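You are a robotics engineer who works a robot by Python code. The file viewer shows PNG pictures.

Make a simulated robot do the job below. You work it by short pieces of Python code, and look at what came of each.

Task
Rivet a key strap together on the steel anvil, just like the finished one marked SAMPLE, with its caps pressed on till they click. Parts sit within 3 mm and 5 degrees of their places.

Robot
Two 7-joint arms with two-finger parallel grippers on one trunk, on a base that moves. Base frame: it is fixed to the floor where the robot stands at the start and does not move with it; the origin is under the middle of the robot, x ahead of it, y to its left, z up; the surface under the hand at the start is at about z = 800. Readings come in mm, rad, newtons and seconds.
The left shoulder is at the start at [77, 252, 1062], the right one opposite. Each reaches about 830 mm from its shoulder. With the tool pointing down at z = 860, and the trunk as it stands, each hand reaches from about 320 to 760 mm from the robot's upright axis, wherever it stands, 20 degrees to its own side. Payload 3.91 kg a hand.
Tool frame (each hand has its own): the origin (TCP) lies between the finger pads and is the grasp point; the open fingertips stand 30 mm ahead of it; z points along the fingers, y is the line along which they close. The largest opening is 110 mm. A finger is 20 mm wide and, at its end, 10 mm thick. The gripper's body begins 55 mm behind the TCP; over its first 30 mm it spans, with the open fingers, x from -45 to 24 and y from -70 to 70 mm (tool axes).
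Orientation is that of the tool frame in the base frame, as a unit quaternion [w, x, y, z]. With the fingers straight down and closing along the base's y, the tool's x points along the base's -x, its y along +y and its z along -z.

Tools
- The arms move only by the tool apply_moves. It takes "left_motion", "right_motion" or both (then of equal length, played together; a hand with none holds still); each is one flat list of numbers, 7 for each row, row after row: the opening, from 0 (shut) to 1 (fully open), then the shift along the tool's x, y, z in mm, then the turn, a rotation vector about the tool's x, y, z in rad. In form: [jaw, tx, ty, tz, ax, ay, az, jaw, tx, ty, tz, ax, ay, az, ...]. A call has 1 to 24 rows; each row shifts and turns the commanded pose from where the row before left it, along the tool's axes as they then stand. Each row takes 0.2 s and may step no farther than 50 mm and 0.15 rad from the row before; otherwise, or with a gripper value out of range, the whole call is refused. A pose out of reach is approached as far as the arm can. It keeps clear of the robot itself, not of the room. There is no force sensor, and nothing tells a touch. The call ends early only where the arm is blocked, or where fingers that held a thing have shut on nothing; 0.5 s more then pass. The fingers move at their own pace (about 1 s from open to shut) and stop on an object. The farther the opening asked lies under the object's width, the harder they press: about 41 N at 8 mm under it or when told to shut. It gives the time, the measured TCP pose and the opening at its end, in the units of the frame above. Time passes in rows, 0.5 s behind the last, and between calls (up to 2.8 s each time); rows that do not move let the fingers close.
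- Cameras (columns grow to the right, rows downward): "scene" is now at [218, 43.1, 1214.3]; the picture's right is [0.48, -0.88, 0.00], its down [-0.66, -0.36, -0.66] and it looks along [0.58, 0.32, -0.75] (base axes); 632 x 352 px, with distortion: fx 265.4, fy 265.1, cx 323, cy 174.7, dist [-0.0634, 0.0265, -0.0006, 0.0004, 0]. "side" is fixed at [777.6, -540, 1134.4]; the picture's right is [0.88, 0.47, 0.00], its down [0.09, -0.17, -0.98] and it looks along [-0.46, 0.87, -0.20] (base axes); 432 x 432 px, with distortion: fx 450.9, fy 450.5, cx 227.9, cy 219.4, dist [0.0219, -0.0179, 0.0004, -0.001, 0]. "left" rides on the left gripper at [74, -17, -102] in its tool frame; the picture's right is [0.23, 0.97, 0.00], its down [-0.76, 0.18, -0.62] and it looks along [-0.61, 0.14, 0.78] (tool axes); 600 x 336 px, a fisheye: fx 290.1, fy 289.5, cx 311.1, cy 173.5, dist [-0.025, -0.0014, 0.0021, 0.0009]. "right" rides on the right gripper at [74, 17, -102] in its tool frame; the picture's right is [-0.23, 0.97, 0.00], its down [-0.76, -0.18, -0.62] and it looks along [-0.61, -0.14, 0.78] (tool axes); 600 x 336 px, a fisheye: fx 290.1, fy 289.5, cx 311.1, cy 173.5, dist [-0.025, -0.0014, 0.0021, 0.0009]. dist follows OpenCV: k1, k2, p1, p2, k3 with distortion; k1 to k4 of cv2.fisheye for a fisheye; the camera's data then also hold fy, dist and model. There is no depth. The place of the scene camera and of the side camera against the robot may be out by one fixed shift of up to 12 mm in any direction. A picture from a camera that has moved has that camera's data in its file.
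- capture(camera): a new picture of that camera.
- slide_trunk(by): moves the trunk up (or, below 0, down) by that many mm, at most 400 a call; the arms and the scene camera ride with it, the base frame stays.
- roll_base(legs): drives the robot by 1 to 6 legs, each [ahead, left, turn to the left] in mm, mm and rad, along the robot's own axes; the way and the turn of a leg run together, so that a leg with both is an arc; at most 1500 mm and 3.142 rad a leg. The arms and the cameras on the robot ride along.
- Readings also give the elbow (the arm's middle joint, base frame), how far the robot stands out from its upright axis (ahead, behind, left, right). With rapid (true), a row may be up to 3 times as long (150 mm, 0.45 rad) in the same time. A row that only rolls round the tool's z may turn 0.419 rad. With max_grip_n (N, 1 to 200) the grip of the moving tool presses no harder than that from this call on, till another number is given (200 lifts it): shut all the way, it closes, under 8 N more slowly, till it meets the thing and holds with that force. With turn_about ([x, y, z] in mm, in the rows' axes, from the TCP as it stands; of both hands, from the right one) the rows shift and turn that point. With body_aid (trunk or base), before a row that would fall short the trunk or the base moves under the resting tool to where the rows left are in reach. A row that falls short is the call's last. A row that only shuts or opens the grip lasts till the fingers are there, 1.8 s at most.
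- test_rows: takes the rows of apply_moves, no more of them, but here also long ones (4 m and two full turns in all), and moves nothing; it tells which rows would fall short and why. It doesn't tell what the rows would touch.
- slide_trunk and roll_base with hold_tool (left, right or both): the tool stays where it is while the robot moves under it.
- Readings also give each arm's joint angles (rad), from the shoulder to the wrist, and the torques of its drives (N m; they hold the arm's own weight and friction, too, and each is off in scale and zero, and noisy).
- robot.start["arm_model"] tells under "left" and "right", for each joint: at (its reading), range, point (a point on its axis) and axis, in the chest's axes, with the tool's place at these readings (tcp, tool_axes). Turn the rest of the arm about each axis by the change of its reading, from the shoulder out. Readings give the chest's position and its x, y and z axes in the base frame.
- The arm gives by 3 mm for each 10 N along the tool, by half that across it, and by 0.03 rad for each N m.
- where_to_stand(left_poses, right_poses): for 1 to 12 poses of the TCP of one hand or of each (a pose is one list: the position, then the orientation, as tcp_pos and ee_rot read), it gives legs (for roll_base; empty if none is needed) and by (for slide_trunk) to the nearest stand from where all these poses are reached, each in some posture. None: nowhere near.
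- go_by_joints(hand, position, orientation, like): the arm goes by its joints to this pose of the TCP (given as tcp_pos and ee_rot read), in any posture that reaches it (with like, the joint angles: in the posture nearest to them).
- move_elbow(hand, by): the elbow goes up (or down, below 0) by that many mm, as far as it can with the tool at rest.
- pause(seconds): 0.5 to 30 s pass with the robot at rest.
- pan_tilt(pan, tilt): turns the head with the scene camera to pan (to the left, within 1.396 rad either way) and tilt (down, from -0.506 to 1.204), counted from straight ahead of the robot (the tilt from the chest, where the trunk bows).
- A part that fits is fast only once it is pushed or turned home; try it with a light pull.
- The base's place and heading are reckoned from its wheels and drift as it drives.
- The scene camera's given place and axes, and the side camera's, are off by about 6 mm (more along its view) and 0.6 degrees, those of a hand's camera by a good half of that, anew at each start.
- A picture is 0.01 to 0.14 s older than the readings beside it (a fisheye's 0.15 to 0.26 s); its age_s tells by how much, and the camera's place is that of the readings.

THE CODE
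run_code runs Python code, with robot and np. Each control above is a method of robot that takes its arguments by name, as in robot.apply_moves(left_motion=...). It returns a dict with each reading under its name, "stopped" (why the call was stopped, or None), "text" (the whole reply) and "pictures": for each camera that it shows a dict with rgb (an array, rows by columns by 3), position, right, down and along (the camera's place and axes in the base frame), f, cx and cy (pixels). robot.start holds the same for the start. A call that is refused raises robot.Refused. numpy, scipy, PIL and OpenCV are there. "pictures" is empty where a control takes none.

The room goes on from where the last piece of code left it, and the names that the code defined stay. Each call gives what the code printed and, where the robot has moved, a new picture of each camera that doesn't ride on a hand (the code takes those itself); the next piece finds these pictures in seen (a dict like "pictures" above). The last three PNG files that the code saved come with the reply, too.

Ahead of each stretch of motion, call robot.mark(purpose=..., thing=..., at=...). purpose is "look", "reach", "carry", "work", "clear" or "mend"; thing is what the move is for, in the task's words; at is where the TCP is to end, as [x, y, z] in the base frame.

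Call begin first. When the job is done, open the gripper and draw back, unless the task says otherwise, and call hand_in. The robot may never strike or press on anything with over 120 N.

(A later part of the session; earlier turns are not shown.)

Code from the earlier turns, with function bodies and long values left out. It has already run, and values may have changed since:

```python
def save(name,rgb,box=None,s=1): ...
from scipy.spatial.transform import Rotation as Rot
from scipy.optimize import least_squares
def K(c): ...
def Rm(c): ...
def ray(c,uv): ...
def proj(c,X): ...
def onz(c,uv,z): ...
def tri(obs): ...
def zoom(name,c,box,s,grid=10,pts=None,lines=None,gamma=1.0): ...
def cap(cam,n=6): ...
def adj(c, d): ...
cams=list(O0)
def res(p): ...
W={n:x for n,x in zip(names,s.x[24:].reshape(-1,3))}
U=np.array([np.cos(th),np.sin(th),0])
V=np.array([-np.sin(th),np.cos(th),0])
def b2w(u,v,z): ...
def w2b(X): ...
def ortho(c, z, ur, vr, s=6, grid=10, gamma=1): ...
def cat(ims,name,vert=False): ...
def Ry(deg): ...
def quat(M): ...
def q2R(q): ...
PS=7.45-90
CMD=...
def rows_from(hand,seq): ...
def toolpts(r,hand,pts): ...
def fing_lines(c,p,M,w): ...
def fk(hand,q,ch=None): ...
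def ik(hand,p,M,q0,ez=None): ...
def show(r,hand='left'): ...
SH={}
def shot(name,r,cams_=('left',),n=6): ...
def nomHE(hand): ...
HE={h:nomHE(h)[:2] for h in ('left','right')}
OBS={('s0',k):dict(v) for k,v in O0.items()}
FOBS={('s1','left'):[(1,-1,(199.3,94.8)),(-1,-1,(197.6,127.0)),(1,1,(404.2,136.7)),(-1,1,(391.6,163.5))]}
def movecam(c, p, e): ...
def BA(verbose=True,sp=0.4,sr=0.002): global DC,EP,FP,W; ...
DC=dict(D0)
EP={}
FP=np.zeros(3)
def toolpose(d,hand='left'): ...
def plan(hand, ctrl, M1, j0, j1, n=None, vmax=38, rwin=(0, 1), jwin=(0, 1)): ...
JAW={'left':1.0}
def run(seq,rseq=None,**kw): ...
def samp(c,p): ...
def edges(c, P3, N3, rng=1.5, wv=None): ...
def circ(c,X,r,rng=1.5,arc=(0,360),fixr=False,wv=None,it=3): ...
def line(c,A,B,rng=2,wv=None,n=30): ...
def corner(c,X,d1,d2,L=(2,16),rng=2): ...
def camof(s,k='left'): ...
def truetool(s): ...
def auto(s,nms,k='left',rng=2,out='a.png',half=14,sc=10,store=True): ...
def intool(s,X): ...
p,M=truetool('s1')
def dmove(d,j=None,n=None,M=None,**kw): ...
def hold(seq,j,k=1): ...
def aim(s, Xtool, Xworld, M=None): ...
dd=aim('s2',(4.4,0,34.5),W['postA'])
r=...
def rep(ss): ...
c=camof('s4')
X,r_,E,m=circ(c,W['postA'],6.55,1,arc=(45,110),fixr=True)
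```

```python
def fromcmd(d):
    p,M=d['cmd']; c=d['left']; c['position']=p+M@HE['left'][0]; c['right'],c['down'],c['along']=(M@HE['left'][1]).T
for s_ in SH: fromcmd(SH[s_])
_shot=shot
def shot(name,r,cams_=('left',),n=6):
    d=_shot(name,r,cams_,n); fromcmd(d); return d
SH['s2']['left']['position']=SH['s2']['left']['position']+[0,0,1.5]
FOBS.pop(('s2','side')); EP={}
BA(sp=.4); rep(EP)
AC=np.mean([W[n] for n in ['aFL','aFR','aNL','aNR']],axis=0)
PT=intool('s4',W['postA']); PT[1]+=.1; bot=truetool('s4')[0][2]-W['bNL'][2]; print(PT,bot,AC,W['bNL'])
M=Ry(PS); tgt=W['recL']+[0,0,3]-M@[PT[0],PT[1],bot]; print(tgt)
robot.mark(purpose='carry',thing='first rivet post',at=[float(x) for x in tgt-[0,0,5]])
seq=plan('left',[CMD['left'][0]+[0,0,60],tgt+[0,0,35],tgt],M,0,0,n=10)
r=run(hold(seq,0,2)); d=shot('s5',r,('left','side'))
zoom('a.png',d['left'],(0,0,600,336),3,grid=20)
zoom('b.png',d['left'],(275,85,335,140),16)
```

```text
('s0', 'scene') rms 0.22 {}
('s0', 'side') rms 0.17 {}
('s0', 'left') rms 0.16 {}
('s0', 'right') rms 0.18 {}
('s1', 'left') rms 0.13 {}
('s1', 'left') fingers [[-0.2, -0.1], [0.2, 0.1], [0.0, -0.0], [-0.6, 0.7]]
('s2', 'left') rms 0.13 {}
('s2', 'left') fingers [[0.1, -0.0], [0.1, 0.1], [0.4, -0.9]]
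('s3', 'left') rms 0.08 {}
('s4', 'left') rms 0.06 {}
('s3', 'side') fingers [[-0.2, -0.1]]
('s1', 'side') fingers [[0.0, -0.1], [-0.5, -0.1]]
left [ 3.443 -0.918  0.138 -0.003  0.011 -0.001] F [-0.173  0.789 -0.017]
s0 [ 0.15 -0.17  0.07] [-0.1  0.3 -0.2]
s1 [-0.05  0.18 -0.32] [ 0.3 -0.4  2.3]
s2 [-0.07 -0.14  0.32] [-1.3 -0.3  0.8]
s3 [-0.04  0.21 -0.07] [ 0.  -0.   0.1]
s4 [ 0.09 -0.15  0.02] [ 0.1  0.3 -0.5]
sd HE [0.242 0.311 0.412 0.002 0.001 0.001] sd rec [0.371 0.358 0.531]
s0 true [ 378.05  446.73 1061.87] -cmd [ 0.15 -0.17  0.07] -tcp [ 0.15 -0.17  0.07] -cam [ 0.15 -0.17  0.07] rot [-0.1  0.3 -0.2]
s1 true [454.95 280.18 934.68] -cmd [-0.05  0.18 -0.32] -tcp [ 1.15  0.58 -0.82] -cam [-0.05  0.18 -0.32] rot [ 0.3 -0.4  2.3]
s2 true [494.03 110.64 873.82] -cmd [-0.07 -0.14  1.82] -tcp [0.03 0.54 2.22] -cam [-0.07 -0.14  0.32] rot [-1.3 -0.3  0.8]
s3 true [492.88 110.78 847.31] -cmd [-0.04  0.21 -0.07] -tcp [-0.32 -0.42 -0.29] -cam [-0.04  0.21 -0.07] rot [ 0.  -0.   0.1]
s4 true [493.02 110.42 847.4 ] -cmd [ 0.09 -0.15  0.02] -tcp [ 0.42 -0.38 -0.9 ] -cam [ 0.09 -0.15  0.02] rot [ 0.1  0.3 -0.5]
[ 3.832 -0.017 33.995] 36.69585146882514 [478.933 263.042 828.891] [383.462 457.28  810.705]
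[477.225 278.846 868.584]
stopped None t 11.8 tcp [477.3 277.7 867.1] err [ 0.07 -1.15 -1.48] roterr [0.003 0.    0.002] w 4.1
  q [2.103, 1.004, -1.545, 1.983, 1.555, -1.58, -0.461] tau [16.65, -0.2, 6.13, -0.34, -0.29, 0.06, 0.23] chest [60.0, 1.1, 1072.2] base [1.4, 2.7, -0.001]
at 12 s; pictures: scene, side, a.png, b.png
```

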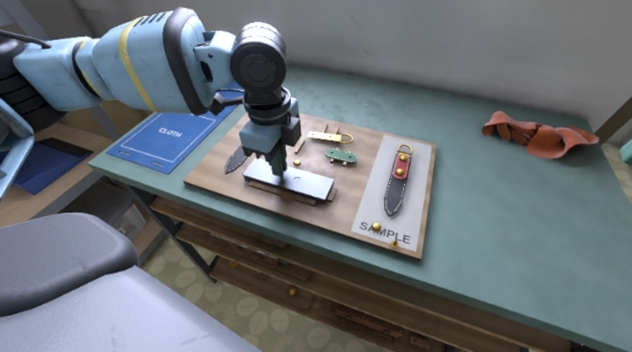

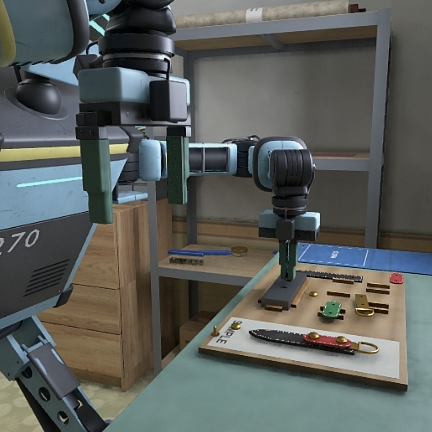

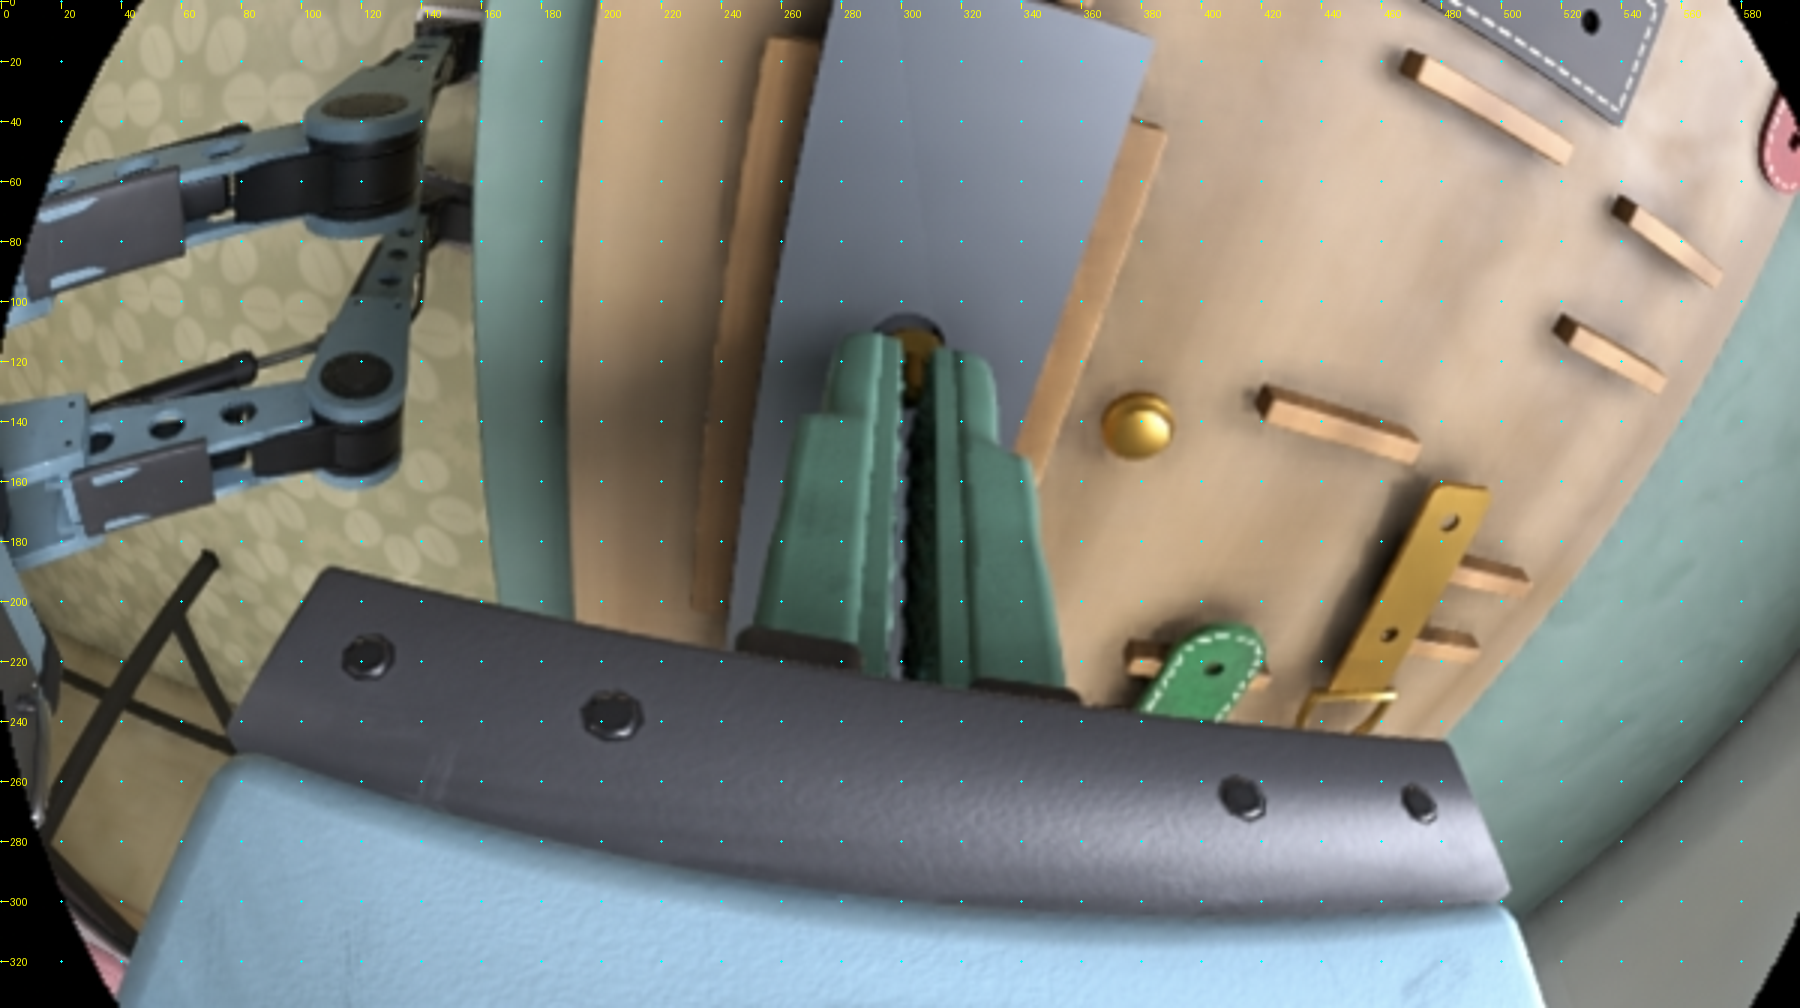

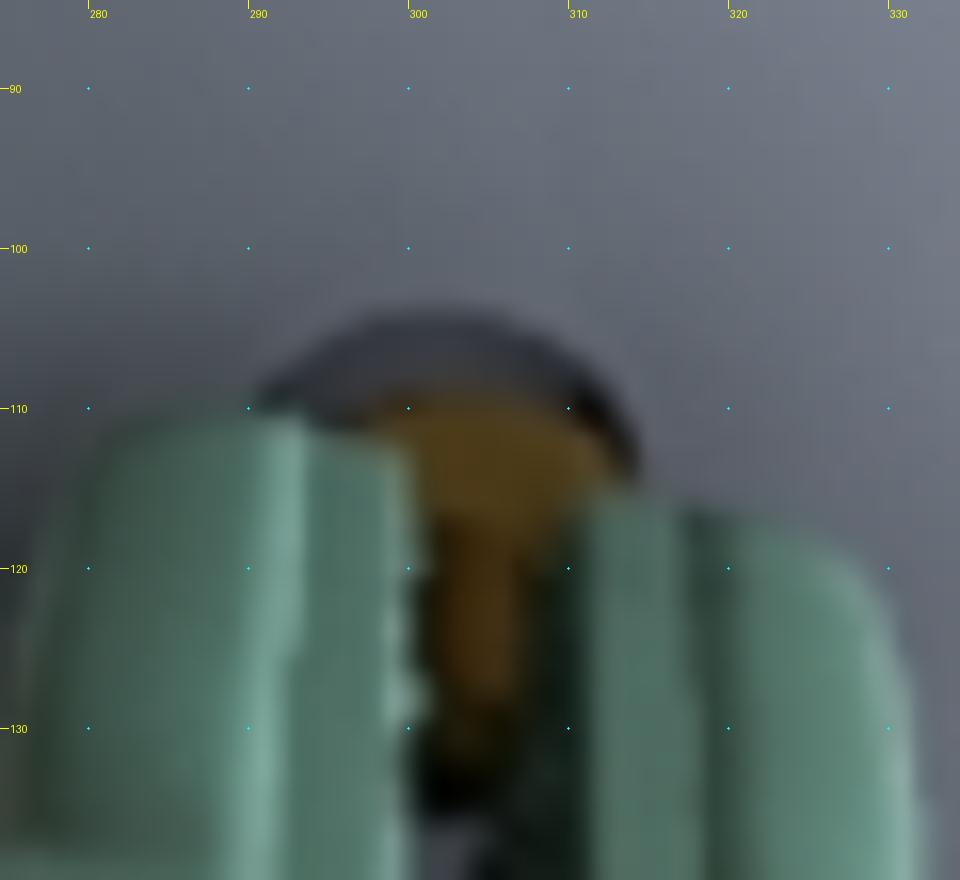

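```python
auto('s5',['aFL','sEnd','gL','brL','brR'],rng=2,out='c.png')
c=camof('s5'); X,r_,E,m=circ(c,W['recL'],7.0,1,arc=(30,145),fixr=True,wv=(1,1,1)); OBS[('s5','left')]['recL']=tuple(proj(c,X)); print(X,m)
BA(sp=.5); rep(['s4','s5'])
def towor(s,X): p,M=truetool(s); return p+M@np.array(X,float)
c=camof('s5'); PT=intool('s4',W['postA']); bot=truetool('s4')[0][2]-W['bNL'][2]
X2,r_,E2,m=circ(c,towor('s5',PT),6.55,.8,arc=(45,110),fixr=True,wv=(-1,0,1))
print('post',PT,intool('s5',X2),bot,'rec',intool('s5',W['recL']))
X,r_,E,m=circ(c,W['recL'],7.0,1,arc=(30,145),fixr=True,wv=(1,1,1)); print(intool('s5',X))
zoom('a.png',c,(280,95,330,140),14,pts=list(proj(c,E))+list(proj(c,E2)))
print(W['postA'],W['bNL'],W['pNL'],W['recL'])
```

```text
aFL [385.01  13.05] d [-0.16  0.14] 
sEnd [529.72   6.85] d [0.2  0.43] r 2.71 med 0.06
gL [404.29 222.71] d [ 0.54 -0.59] r 2.59 med 0.14
brL [482.84 173.85] d [ 0.46 -0.2 ] r 2.87 med 0.08
brR [462.52 211.3 ] d [ 0.49 -0.73] r 2.86 med 0.08
[476.196 282.256 828.888] 0.033973303782453
('s0', 'scene') rms 0.21 {}
('s0', 'side') rms 0.17 {}
('s0', 'left') rms 0.16 {}
('s0', 'right') rms 0.18 {}
('s1', 'left') rms 0.14 {}
('s1', 'left') fingers [[-0.2, -0.1], [0.2, 0.0], [0.0, -0.0], [-0.6, 0.7]]
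('s2', 'left') rms 0.13 {}
('s2', 'left') fingers [[0.2, -0.0], [0.1, 0.1], [0.4, -0.9]]
('s3', 'left') rms 0.08 {}
('s4', 'left') rms 0.06 {}
('s5', 'left') rms 0.09 {}
('s3', 'side') fingers [[-0.2, -0.1]]
('s1', 'side') fingers [[-0.0, -0.1], [-0.5, -0.1]]
left [ 3.447 -0.885  0.188 -0.003  0.011 -0.001] F [-0.176  0.779 -0.017]
s0 [ 0.17 -0.22  0.14] [-0.1  0.3 -0.2]
s1 [-0.18  0.15 -0.21] [ 0.1 -0.7  2.5]
s2 [-0.12 -0.11  0.44] [-1.3 -0.3  0.8]
s3 [-0.09  0.24  0.03] [ 0.1 -0.1  0.1]
s4 [ 0.05 -0.12  0.12] [ 0.2  0.3 -0.4]
s5 [ 0.29 -0.06 -0.53] [-0.   0.4 -0.1]
sd HE [0.246 0.304 0.416 0.001 0.001 0.001] sd rec [0.325 0.339 0.539]
s4 true [492.97 110.45 847.5 ] -cmd [ 0.05 -0.12  0.12] -tcp [ 0.37 -0.35 -0.8 ] -cam [ 0.05 -0.12  0.12] rot [ 0.2  0.3 -0.4]
s5 true [477.51 278.78 868.06] -cmd [ 0.29 -0.06 -0.53] -tcp [0.21 1.08 0.96] -cam [ 0.29 -0.06 -0.53] rot [-0.   0.4 -0.1]
post [ 3.847 -0.131 33.959] [ 3.876  0.587 33.959] 36.6556705709113 rec [ 3.897 -0.564 39.007]
[ 3.822 -0.64  39.007]
[492.338 114.255 813.544] [383.414 457.222 810.846] [437.293 111.46  811.691] [476.43  282.573 829.051]
at 12 s; pictures: c.png, a.png
```

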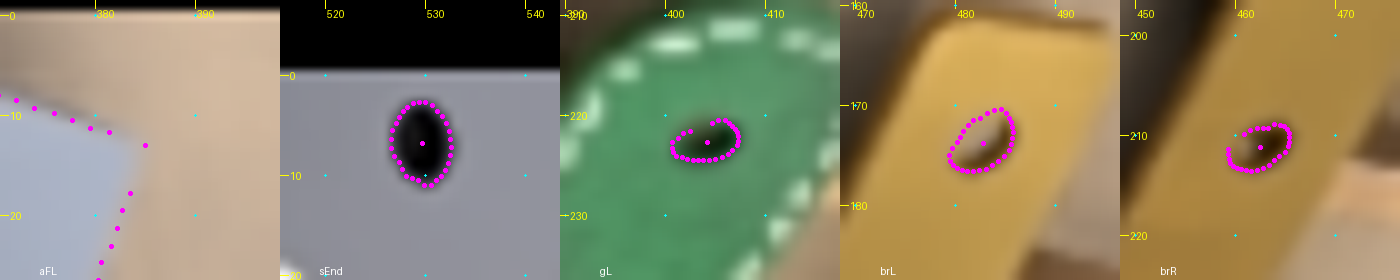

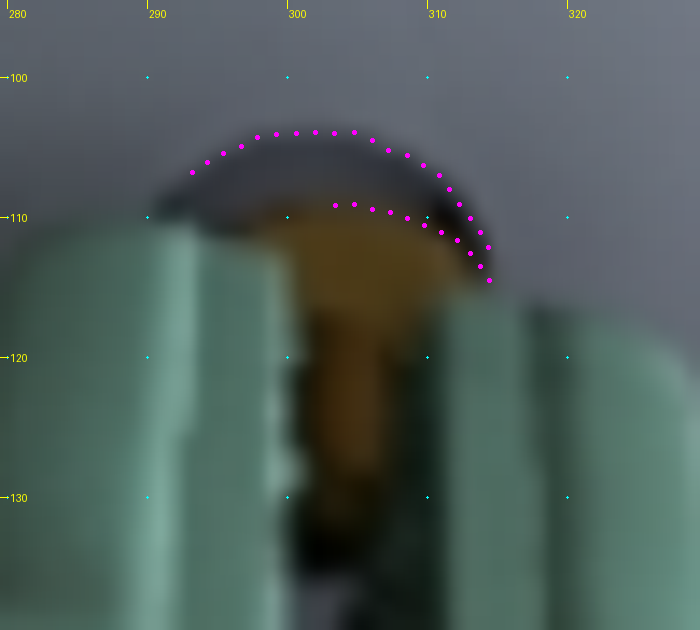

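```python
M=CMD['left'][1]; p0=CMD['left'][0]; lat=M@np.array([0.1,-0.65,0])
seq=[(p0+lat+[0,0,-1],M,0),(p0+lat+[0,0,-2.5],M,0),(p0+lat+[0,0,-4.2],M,0),(p0+lat+[0,0,-5.3],M,0)]
r=run(hold(seq,0,1)); d=shot('s6',r,('left','side'))
auto('s6',['aFL','sEnd','gL','brL','brR'],rng=1.5,out='c.png')
def locate(s,sp=1,sr=.004):
    o=OBS[(s,'left')]; c0=adj(SH[s]['left'],DC['left']); p=toolpose(SH[s])[0]; X=np.array([W[n] for n in o]); uv=np.array(list(o.values()))
    q=least_squares(lambda e:np.r_[(proj(movecam(c0,p,e),X)-uv).ravel()/.2,e[:3]/sp,e[3:]/sr],np.zeros(6),loss='soft_l1',x_scale='jac'); EP[s]=q.x; rep([s]); print('  res',(q.fun[:-6]*.2).round(2))
locate('s5'); locate('s6'); print(intool('s6',W['recL']))
zoom('a.png',d['left'],(275,85,335,140),16,gamma=.7)
zoom('b.png',d['side'],(265,260,315,300),18,gamma=.7)
```

```text
stopped None t 12.9 tcp [476.1 278.4 863. ] err [-0.47 -0.46 -0.28] roterr [0.003 0.    0.002] w 4.1
  q [2.093, 1.007, -1.546, 1.988, 1.545, -1.571, -0.459] tau [15.73, 0.45, 6.28, -0.53, -0.34, 0.09, 0.19] chest [60.1, 1.1, 1072.2] base [1.4, 2.7, -0.001]
aFL [388.97  15.53] d [-0.01 -0.11] 
sEnd [534.34   9.25] d [-0.56 -0.35] r 2.69 med 0.04
gL [406.34 226.53] d [-0.56  0.86] r 2.58 med 0.05
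brL [485.72 177.53] d [-0.84  0.44] r 2.81 med 0.07
brR [465.28 214.65] d [-0.82  0.9 ] r 2.68 med 0.11
s5 true [477.54 278.74 867.91] -cmd [ 0.31 -0.11 -0.68] -tcp [0.24 1.04 0.81] -cam [ 0.31 -0.11 -0.68] rot [ 0.1 -0.2  0. ]
  res [-0.04 -0.02 -0.01  0.01 -0.17 -0.02 -0.02  0.05  0.14 -0.04  0.09  0.02]
s6 true [476.22 279.01 864.11] -cmd [-0.35  0.15  0.82] -tcp [0.12 0.61 1.11] -cam [-0.35  0.15  0.82] rot [-0.5 -1.  -1.2]
  res [ 0.01 -0.    0.01 -0.03  0.06 -0.    0.04 -0.03 -0.15  0.09]
[ 3.529  0.635 35.054]
at 13 s; pictures: scene, side, c.png, a.png, b.png
```

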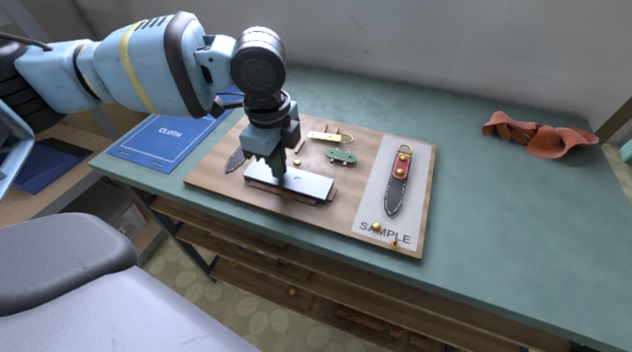

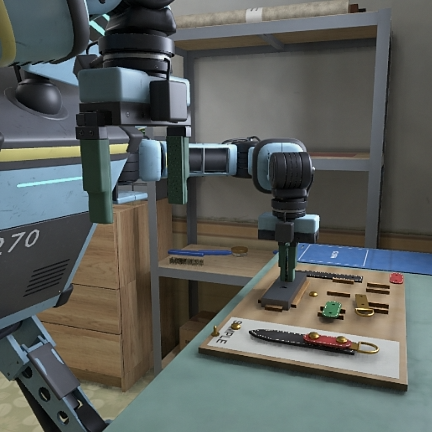

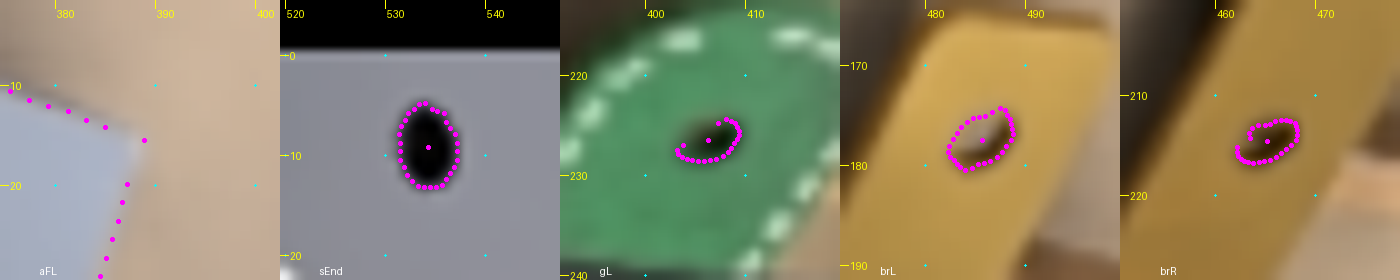

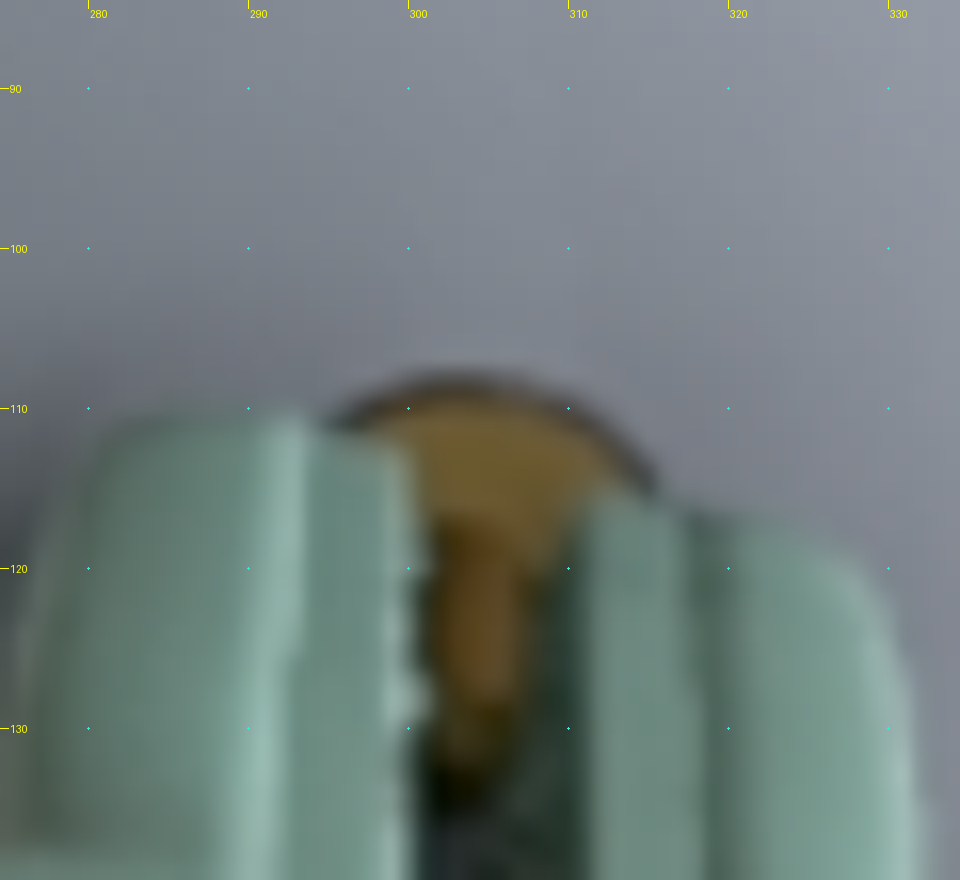

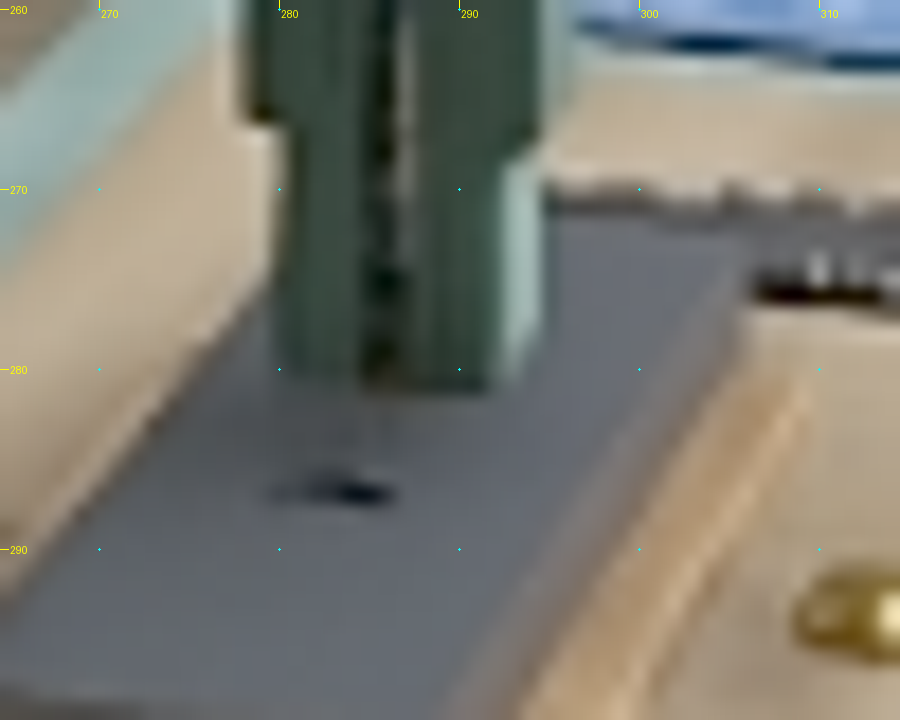

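```python
LOBS={}
def lineres(c,A,B,uv):
    n=np.cross(A-c['position'],B-c['position']); n/=np.linalg.norm(n); return ray(c,uv)@n*c['f']
def addlines(s,specs,rng=1.5,out='a.png'):
    c=camof(s); L=[]; pts=[]
    for a,b,t0,t1 in specs:
        A=W[a]+t0*(W[b]-W[a]); B=W[a]+t1*(W[b]-W[a])
        p,d_,E=line(c,A,B,rng,n=50); t=(E-p)@d_
        ends=np.array([p+np.percentile(t,q)*d_ for q in (10,50,90)]); L.append((a,b,proj(c,ends))); pts+=list(proj(c,E))
    LOBS[s]=L
    return zoom(out,c,(160,0,460,240),4,grid=20,pts=pts)
def locate(s,sp=1,sr=.004):
    o=OBS[(s,'left')]; c0=adj(SH[s]['left'],DC['left']); p=toolpose(SH[s])[0]; X=np.array([W[n] for n in o]); uv=np.array(list(o.values()))
    def f(e):
        c=movecam(c0,p,e); return np.concatenate([(proj(c,X)-uv).ravel()/.2]+[lineres(c,W[a],W[b],u)/.2 for a,b,u in LOBS.get(s,[])]+[e[:3]/sp,e[3:]/sr])
    q=least_squares(f,np.zeros(6),loss='soft_l1',x_scale='jac'); EP[s]=q.x; rep([s]); print('  res',(q.fun[:-6]*.2).round(2))
def BA(verbose=True,sp=0.5,sr=0.002):
    global DC,EP,W,FP
    keys=list(dict.fromkeys(list(OBS)+list(FOBS)))
    ls=list(dict.fromkeys([s for s,k in keys if k=='left']+[s for s,k in FOBS]))
    nm=sorted({n for o in OBS.values() for n in o}); ix={n:i for i,n in enumerate(nm)}
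    n0=27+6*len(ls)
    def unpack(p): return {k:p[6*i:6*i+6] for i,k in enumerate(cams)},p[24:27],{s:p[27+6*i:33+6*i] for i,s in enumerate(ls)},p[n0:].reshape(-1,3)
    TP={s:toolpose(SH[s]) for s in ls}
    def res(p,pr=False):
        D,F,E,X=unpack(p); r=[]; g=lambda n:X[ix[n]]
        for key in keys:
            s,k=key; c=adj(SH[s][k],D[k])
            if k=='left': c=movecam(c,TP[s][0],E[s])
            if key in OBS:
                o=OBS[key]; e=proj(c,X[[ix[n] for n in o]])-np.array(list(o.values())); r.append(e.ravel()/(0.35 if s=='s0' else 0.2))
                if pr and np.abs(e).max()>.5: print(key,'rms',np.sqrt((e**2).mean()).round(2),{n:x.round(1).tolist() for n,x in zip(o,e) if np.abs(x).max()>.5})
            if k=='left':
                for a,b,u in LOBS.get(s,[]):
                    e=lineres(c,g(a),g(b),u); r.append(e/.25)
                    if pr and np.abs(e).max()>.4: print(s,a,b,e.round(2))
            if key in FOBS:
                w=SH[s]['r']['left_gripper_width']; Q=Rot.from_rotvec(E[s][3:]).as_matrix()@TP[s][1]
                T=np.array([(a*(10+F[0]),b*(w/2+F[1]),30+F[2]) for a,b,_ in FOBS[key]])
                e=proj(c,TP[s][0]+E[s][:3]+T@Q.T)-np.array([u for _,_,u in FOBS[key]]); r.append(e.ravel()/0.35)
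        for k in cams:
            sg=(7,.008) if k in('scene','side') else (3,.005)
            r+=[D[k][:3]/sg[0],D[k][3:]/sg[1]]
        r.append(F/np.array([.3,.6,.3]))
        for s in ls: r+=[E[s][:3]/sp,E[s][3:]/sr]
        for grp in (['bNL','bNR','bFR'],['pFL','pFR','pNL','pNR'],['aFL','aFR','aNL','aNR','recL','recR']):
            z=np.array([g(n)[2] for n in grp]); r.append((z-z.mean())/0.1)
        for a,b in [('sIn','sEnd'),('redL','redR'),('brL','brR'),('gL','gR'),('recL','recR')]: r.append([(np.linalg.norm(g(a)-g(b))-40)/.15])
        for a,b in [('sIn','sEnd'),('redL','redR'),('gL','gR')]: r.append([(g(a)[2]-g(b)[2])/.1])
        return np.concatenate(r)
    p0=np.r_[np.concatenate([DC[k] for k in cams]),FP,np.concatenate([EP.get(s,np.zeros(6)) for s in ls]),np.concatenate([W[n] for n in nm])]
    s=least_squares(res,p0,x_scale='jac',loss='soft_l1',f_scale=2,max_nfev=8)
    DC,FP,E,X=unpack(s.x); EP.update(E); W.update({n:X[ix[n]] for n in nm})
    if verbose: res(s.x,True); print('left',DC['left'],'F',FP)
AL=[('aNL','aNR',.05,.6),('aFL','aFR',.03,.45),('bNL','bNR',.2,.52)]
cat([addlines('s5',AL),addlines('s6',AL)],'a.png')
addlines('s1',[('aNL','aNR',.05,.85),('aFL','aFR',.03,.95),('bNL','bNR',.25,.7)],rng=2,out='b.png')
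for s_ in ('s2','s3','s4'): addlines(s_,[('bNL','bNR',.62,.9)],rng=2,out='c.png')
c=camof('s6'); X,r_,E,m=circ(c,W['recL'],7.0,.8,arc=(45,135),fixr=True,wv=(1,1,1)); OBS[('s6','left')]['recL']=tuple(proj(c,X))
BA(); rep(EP); locate('s5'); locate('s6'); print(intool('s6',W['recL']),intool('s4',W['postA']),intool('s4',W['pNL']),W['bNL'],W['pNL'],W['recL'])
```

```text
('s0', 'scene') rms 0.2 {'aFR': [0.2, -0.5], 'scF': [-0.1, 0.6]}
('s0', 'side') rms 0.2 {'bNL': [0.6, -0.0]}
('s0', 'right') rms 0.23 {'bNR': [-0.2, -0.8], 'pFR': [0.5, -0.0], 'scF': [0.5, 0.3]}
left [ 3.245 -0.712  0.251 -0.002  0.012 -0.001] F [-0.186  0.781 -0.019]
s0 true [ 378.24  446.76 1062.09] -cmd [ 0.34 -0.14  0.29] -tcp [ 0.34 -0.14  0.29] -cam [ 0.34 -0.14  0.29] rot [-0.2 -0.4 -1.4]
s1 true [454.74 280.14 934.83] -cmd [-0.26  0.14 -0.17] -tcp [ 0.94  0.54 -0.67] -cam [-0.26  0.14 -0.17] rot [-0.3 -0.2  2.4]
s2 true [493.95 110.68 873.8 ] -cmd [-0.16 -0.1   1.8 ] -tcp [-0.05  0.58  2.2 ] -cam [-0.16 -0.1   0.3 ] rot [-1.1 -0.1  1. ]
s3 true [492.83 110.87 847.24] -cmd [-0.1   0.3  -0.14] -tcp [-0.37 -0.33 -0.36] -cam [-0.1   0.3  -0.14] rot [-0.1 -0.1  0.3]
s4 true [493.02 110.49 847.27] -cmd [ 0.09 -0.09 -0.11] -tcp [ 0.42 -0.31 -1.03] -cam [ 0.09 -0.09 -0.11] rot [ 0.1  0.3 -0.1]
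s5 true [477.63 278.65 867.72] -cmd [ 0.41 -0.19 -0.87] -tcp [0.33 0.95 0.62] -cam [ 0.41 -0.19 -0.87] rot [0.8 0.2 0.9]
s6 true [476.4  278.82 863.93] -cmd [-0.17 -0.04  0.65] -tcp [0.3  0.42 0.93] -cam [-0.17 -0.04  0.65] rot [ 0.6 -0.2  0.3]
s5 true [477.65 278.61 867.7 ] -cmd [ 0.42 -0.24 -0.89] -tcp [0.35 0.91 0.6 ] -cam [ 0.42 -0.24 -0.89] rot [1.3 0.2 1.1]
  res [-0.02  0.04 -0.04  0.03 -0.16 -0.08 -0.05  0.08  0.17 -0.   -0.02 -0.12 -0.08 -0.01  0.05 -0.02  0.07  0.15 -0.06 -0.    0.05]
s6 true [476.39 278.81 863.95] -cmd [-0.17 -0.06  0.67] -tcp [0.29 0.41 0.95] -cam [-0.17 -0.06  0.67] rot [ 0.9 -0.2  0.5]
  res [ 0.03 -0.07 -0.03 -0.01 -0.01 -0.08 -0.02  0.01 -0.17  0.16  0.13  0.03 -0.09 -0.07 -0.05 -0.06  0.06  0.16 -0.09  0.05  0.17]
[ 3.715  0.504 35.032] [ 3.951 -0.232 33.798] [  8.168 -55.124  35.8  ] [383.889 457.428 810.88 ] [437.292 111.446 811.489] [476.415 282.585 828.923]
at 13 s; pictures: b.png, c.png
```

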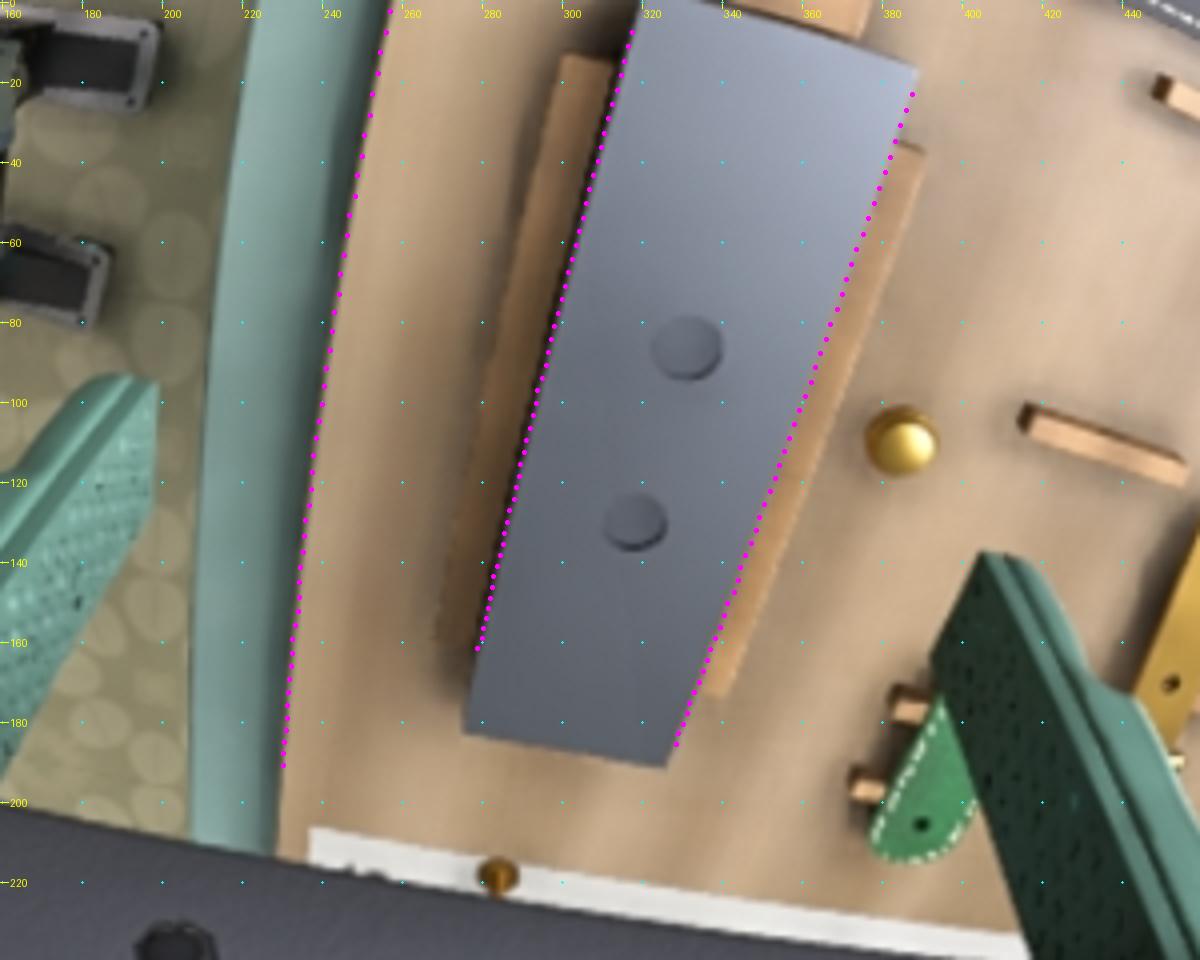

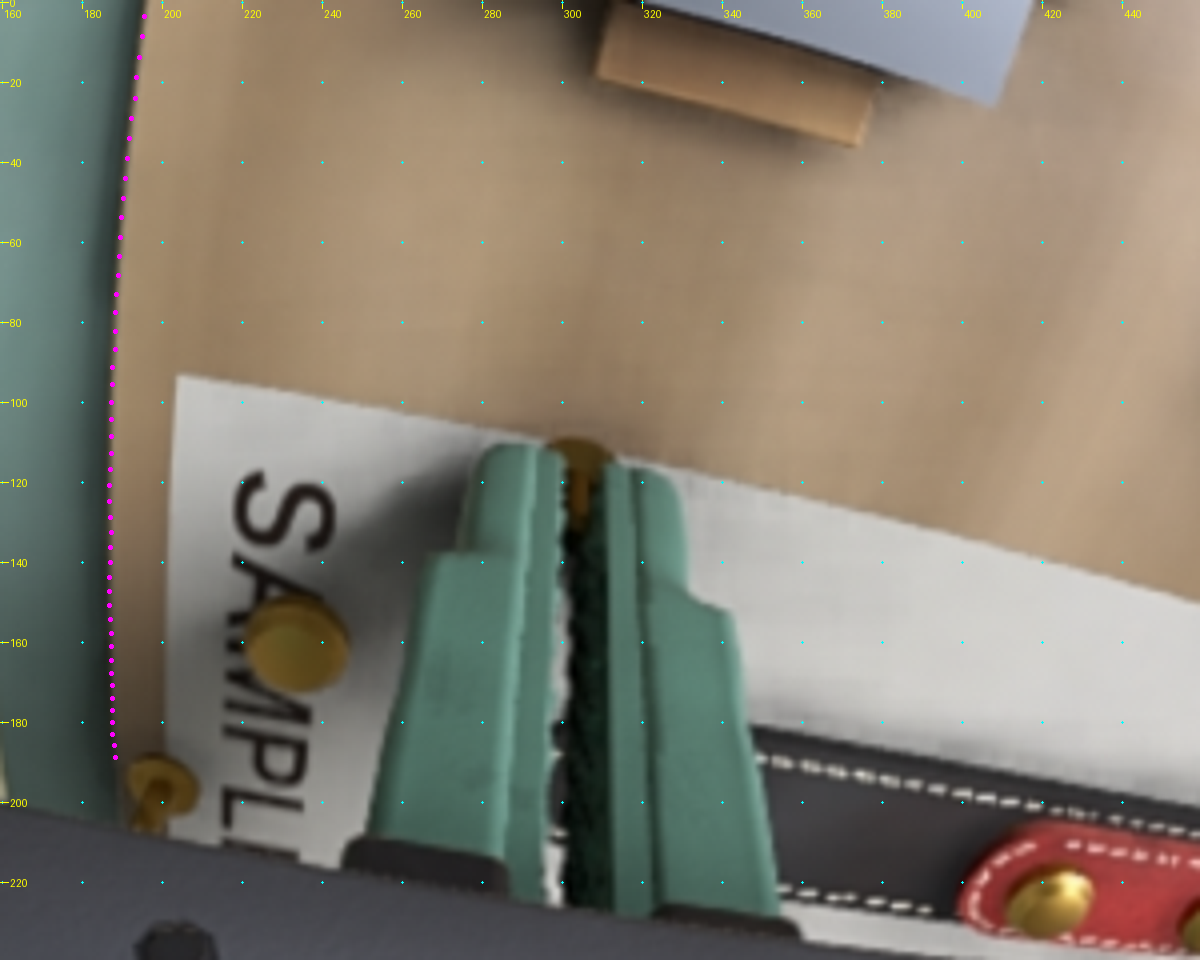

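```python
robot.mark(purpose='clear',thing='first rivet post',at=[float(x) for x in CMD['left'][0]])
r=run(hold([],22/110)); d=shot('s7',r,('left','side'))
auto('s7',['aFL','sEnd','gL','brL','brR'],rng=1.5,out='c.png'); addlines('s7',AL,out='c.png'); locate('s7')
c=camof('s7')
def ring(X,r): a=np.linspace(0,2*np.pi,40); return np.array(X)+r*(np.cos(a)[:,None]*U+np.sin(a)[:,None]*V)
cat([zoom(None,c,(280,95,330,145),16,gamma=.7),zoom(None,c,(280,95,330,145),16,gamma=.7,lines=[proj(c,ring(W['recL'],7)),proj(c,ring(W['recL']+[0,0,1],2.5)),proj(c,ring(W['recL']+[0,0,13.5],2.5))])],'a.png')
c=camof('s7','side')
zoom('b.png',c,(265,260,315,300),18,gamma=.7,lines=[proj(c,np.array([W['recL'],W['recL']+[0,0,16]]))])
```

```text
stopped None t 13.5 tcp [476.1 278.5 863. ] err [-0.47 -0.36 -0.28] roterr [0.003 0.    0.002] w 21.8
  q [2.093, 1.007, -1.546, 1.988, 1.545, -1.571, -0.459] tau [15.68, 0.49, 6.11, -0.18, -0.31, 0.04, 0.18] chest [60.1, 1.1, 1072.2] base [1.4, 2.7, -0.001]
aFL [389.42  15.88] d [ 0.26 -0.08] 
sEnd [535.35   9.75] d [ 0.51 -0.03] r 2.68 med 0.03
gL [406.84 227.63] d [ 0.84 -0.55] r 2.39 med 0.12
brL [486.12 178.56] d [ 0.53 -0.36] r 2.71 med 0.08
brR [465.57 215.72] d [ 0.65 -0.33] r 2.52 med 0.10
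s7 true [476.35 278.93 862.86] -cmd [-0.22  0.07 -0.43] -tcp [ 0.25  0.43 -0.14] -cam [-0.22  0.07 -0.43] rot [ 1.  -0.3 -0. ]
  res [ 0.08  0.1  -0.07 -0.09 -0.19 -0.07  0.15 -0.04 -0.01  0.07  0.04 -0.15 -0.31 -0.    0.04  0.09 -0.    0.06  0.1 ]
at 14 s; pictures: scene, side, c.png, a.png, b.png
```

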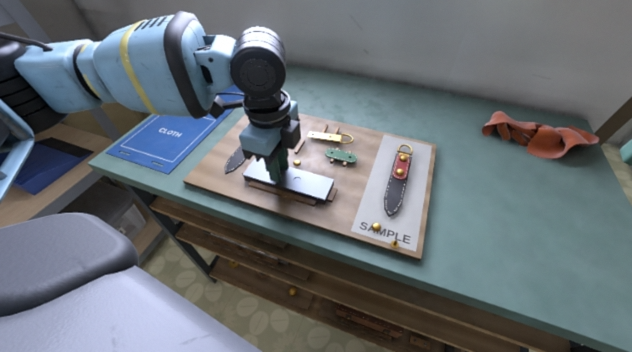

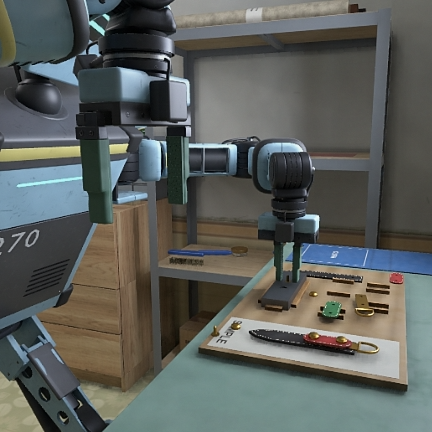

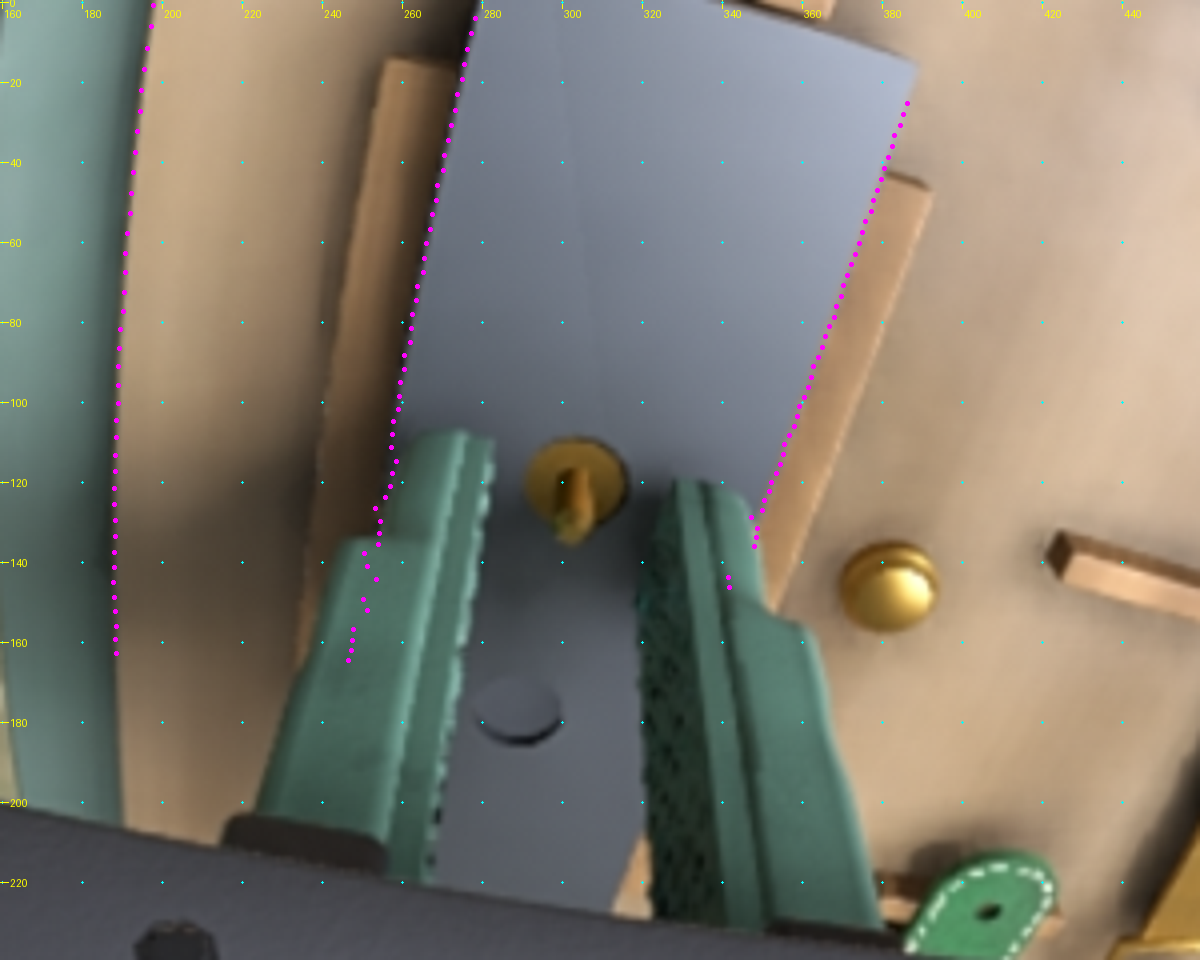

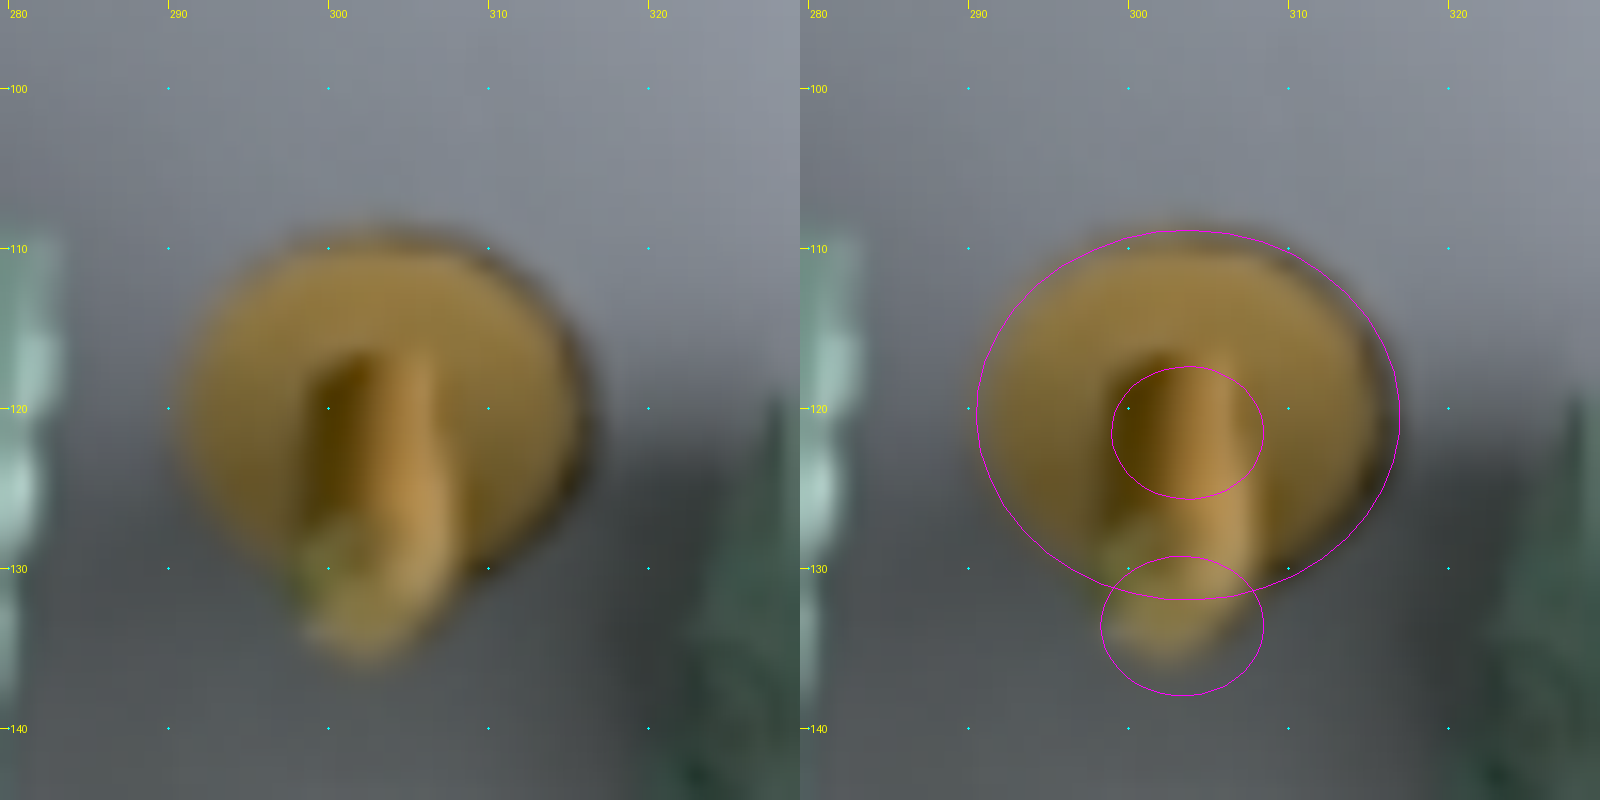

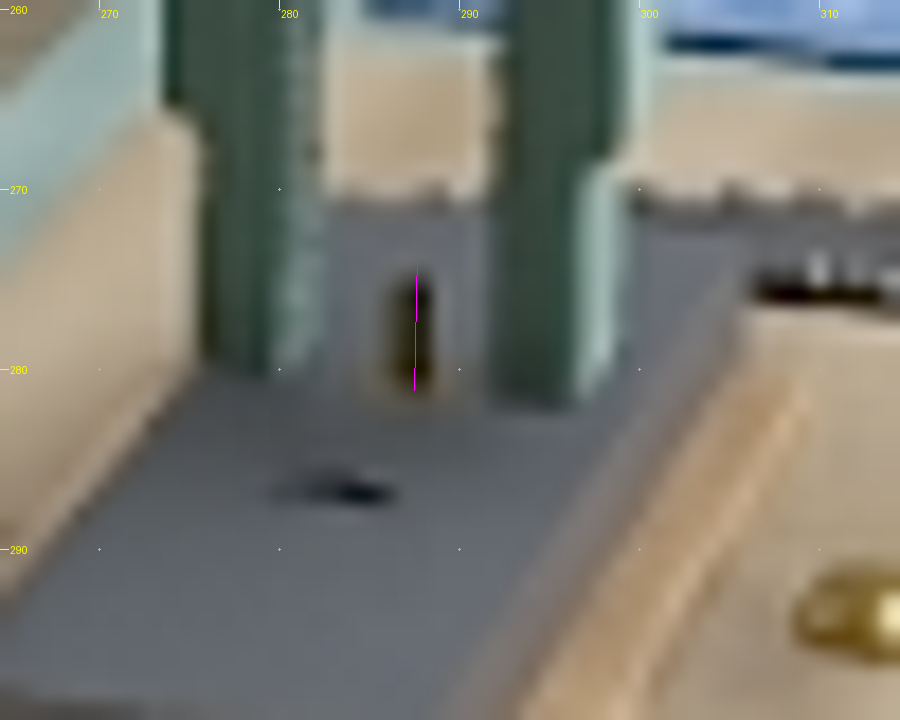

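```python
c=camof('s7'); X,r_,E,m=circ(c,W['recR'],7.0,.8,fixr=True,wv=(1,1,1)); print(X-W['recR'],m); OBS[('s7','left')]['recR']=tuple(proj(c,X))
addlines('s7',[('aNL','aNR',.05,.3),('aFL','aFR',.03,.35),('bNL','bNR',.2,.52)],out=None)
BA(); print(W['recL'],W['recR'],W['postB'])
M=Ry(PS); tgt=np.r_[W['postB'][:2],W['postA'][2]]-M@[4,0,34]; print(tgt)
robot.mark(purpose='reach',thing='second rivet post',at=[float(x) for x in tgt])
j=22/110
seq=plan('left',[CMD['left'][0]+[0,0,60],tgt+[0,0,70],tgt],M,j,j,n=11)
r=run(hold(seq,j,3)); d=shot('s8',r,('left','side'))
auto('s8',['pNL','pNR','pFL','pFR','bNR'],rng=2,out='c.png'); addlines('s8',[('bNL','bNR',.78,.98)],out=None); locate('s8')
c=camof('s8'); X,r_,E,m=circ(c,np.r_[W['postB'][:2],W['postA'][2]],6.5,1.5,arc=(-40,220)); print(intool('s8',X),r_,m); XB=X
zoom('a.png',c,(0,0,600,336),3,grid=20)
zoom('b.png',c,(270,95,340,145),14,pts=proj(c,E))
```

```text
[-0.485  0.11   0.   ] 0.08236925928659122
('s0', 'scene') rms 0.2 {'aFR': [0.2, -0.5], 'scF': [-0.1, 0.6]}
('s0', 'side') rms 0.2 {'bNL': [0.6, -0.0]}
('s0', 'right') rms 0.23 {'bNR': [-0.2, -0.8], 'pFR': [0.5, -0.0], 'scF': [0.5, 0.2]}
left [ 3.247 -0.677  0.258 -0.002  0.012 -0.001] F [-0.187  0.781 -0.019]
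[476.444 282.576 828.972] [481.541 242.894 828.972] [446.544  36.822 813.595]
[447.062  32.856 847.51 ]
stopped None t 16.4 tcp [448.3  32.6 847.3] err [ 1.24 -0.26 -0.21] roterr [0.003 0.    0.002] w 21.8
  q [2.073, 0.349, -1.583, 1.857, 1.508, -1.557, 0.07] tau [18.75, -0.1, 6.8, -0.06, -0.24, 0.04, 0.15] chest [59.6, 0.2, 1074.5] base [1.4, 2.7, -0.001]
pNL fail Initial guess is outside of provided bounds
pNR [289.07 168.27] d [-0.89 -0.35] 
pFL fail Initial guess is outside of provided bounds
pFR [554.15 218.26] d [ 0.61 -0.66] 
bNR [273.21 177.17] d [ 0.55 -0.01] 
s8 true [447.79  33.24 847.55] -cmd [0.73 0.38 0.04] -tcp [-0.51  0.64  0.25] -cam [0.73 0.38 0.04] rot [ 0.2  2.2 -0.2]
  res [ 0.37  0.13 -0.   -0.03 -1.99 -0.12  0.01  0.01  0.01]
[ 4.617 -0.692 34.045] 6.615423546946024 0.13275663757303846
at 16 s; pictures: scene, side, c.png, a.png, b.png
```

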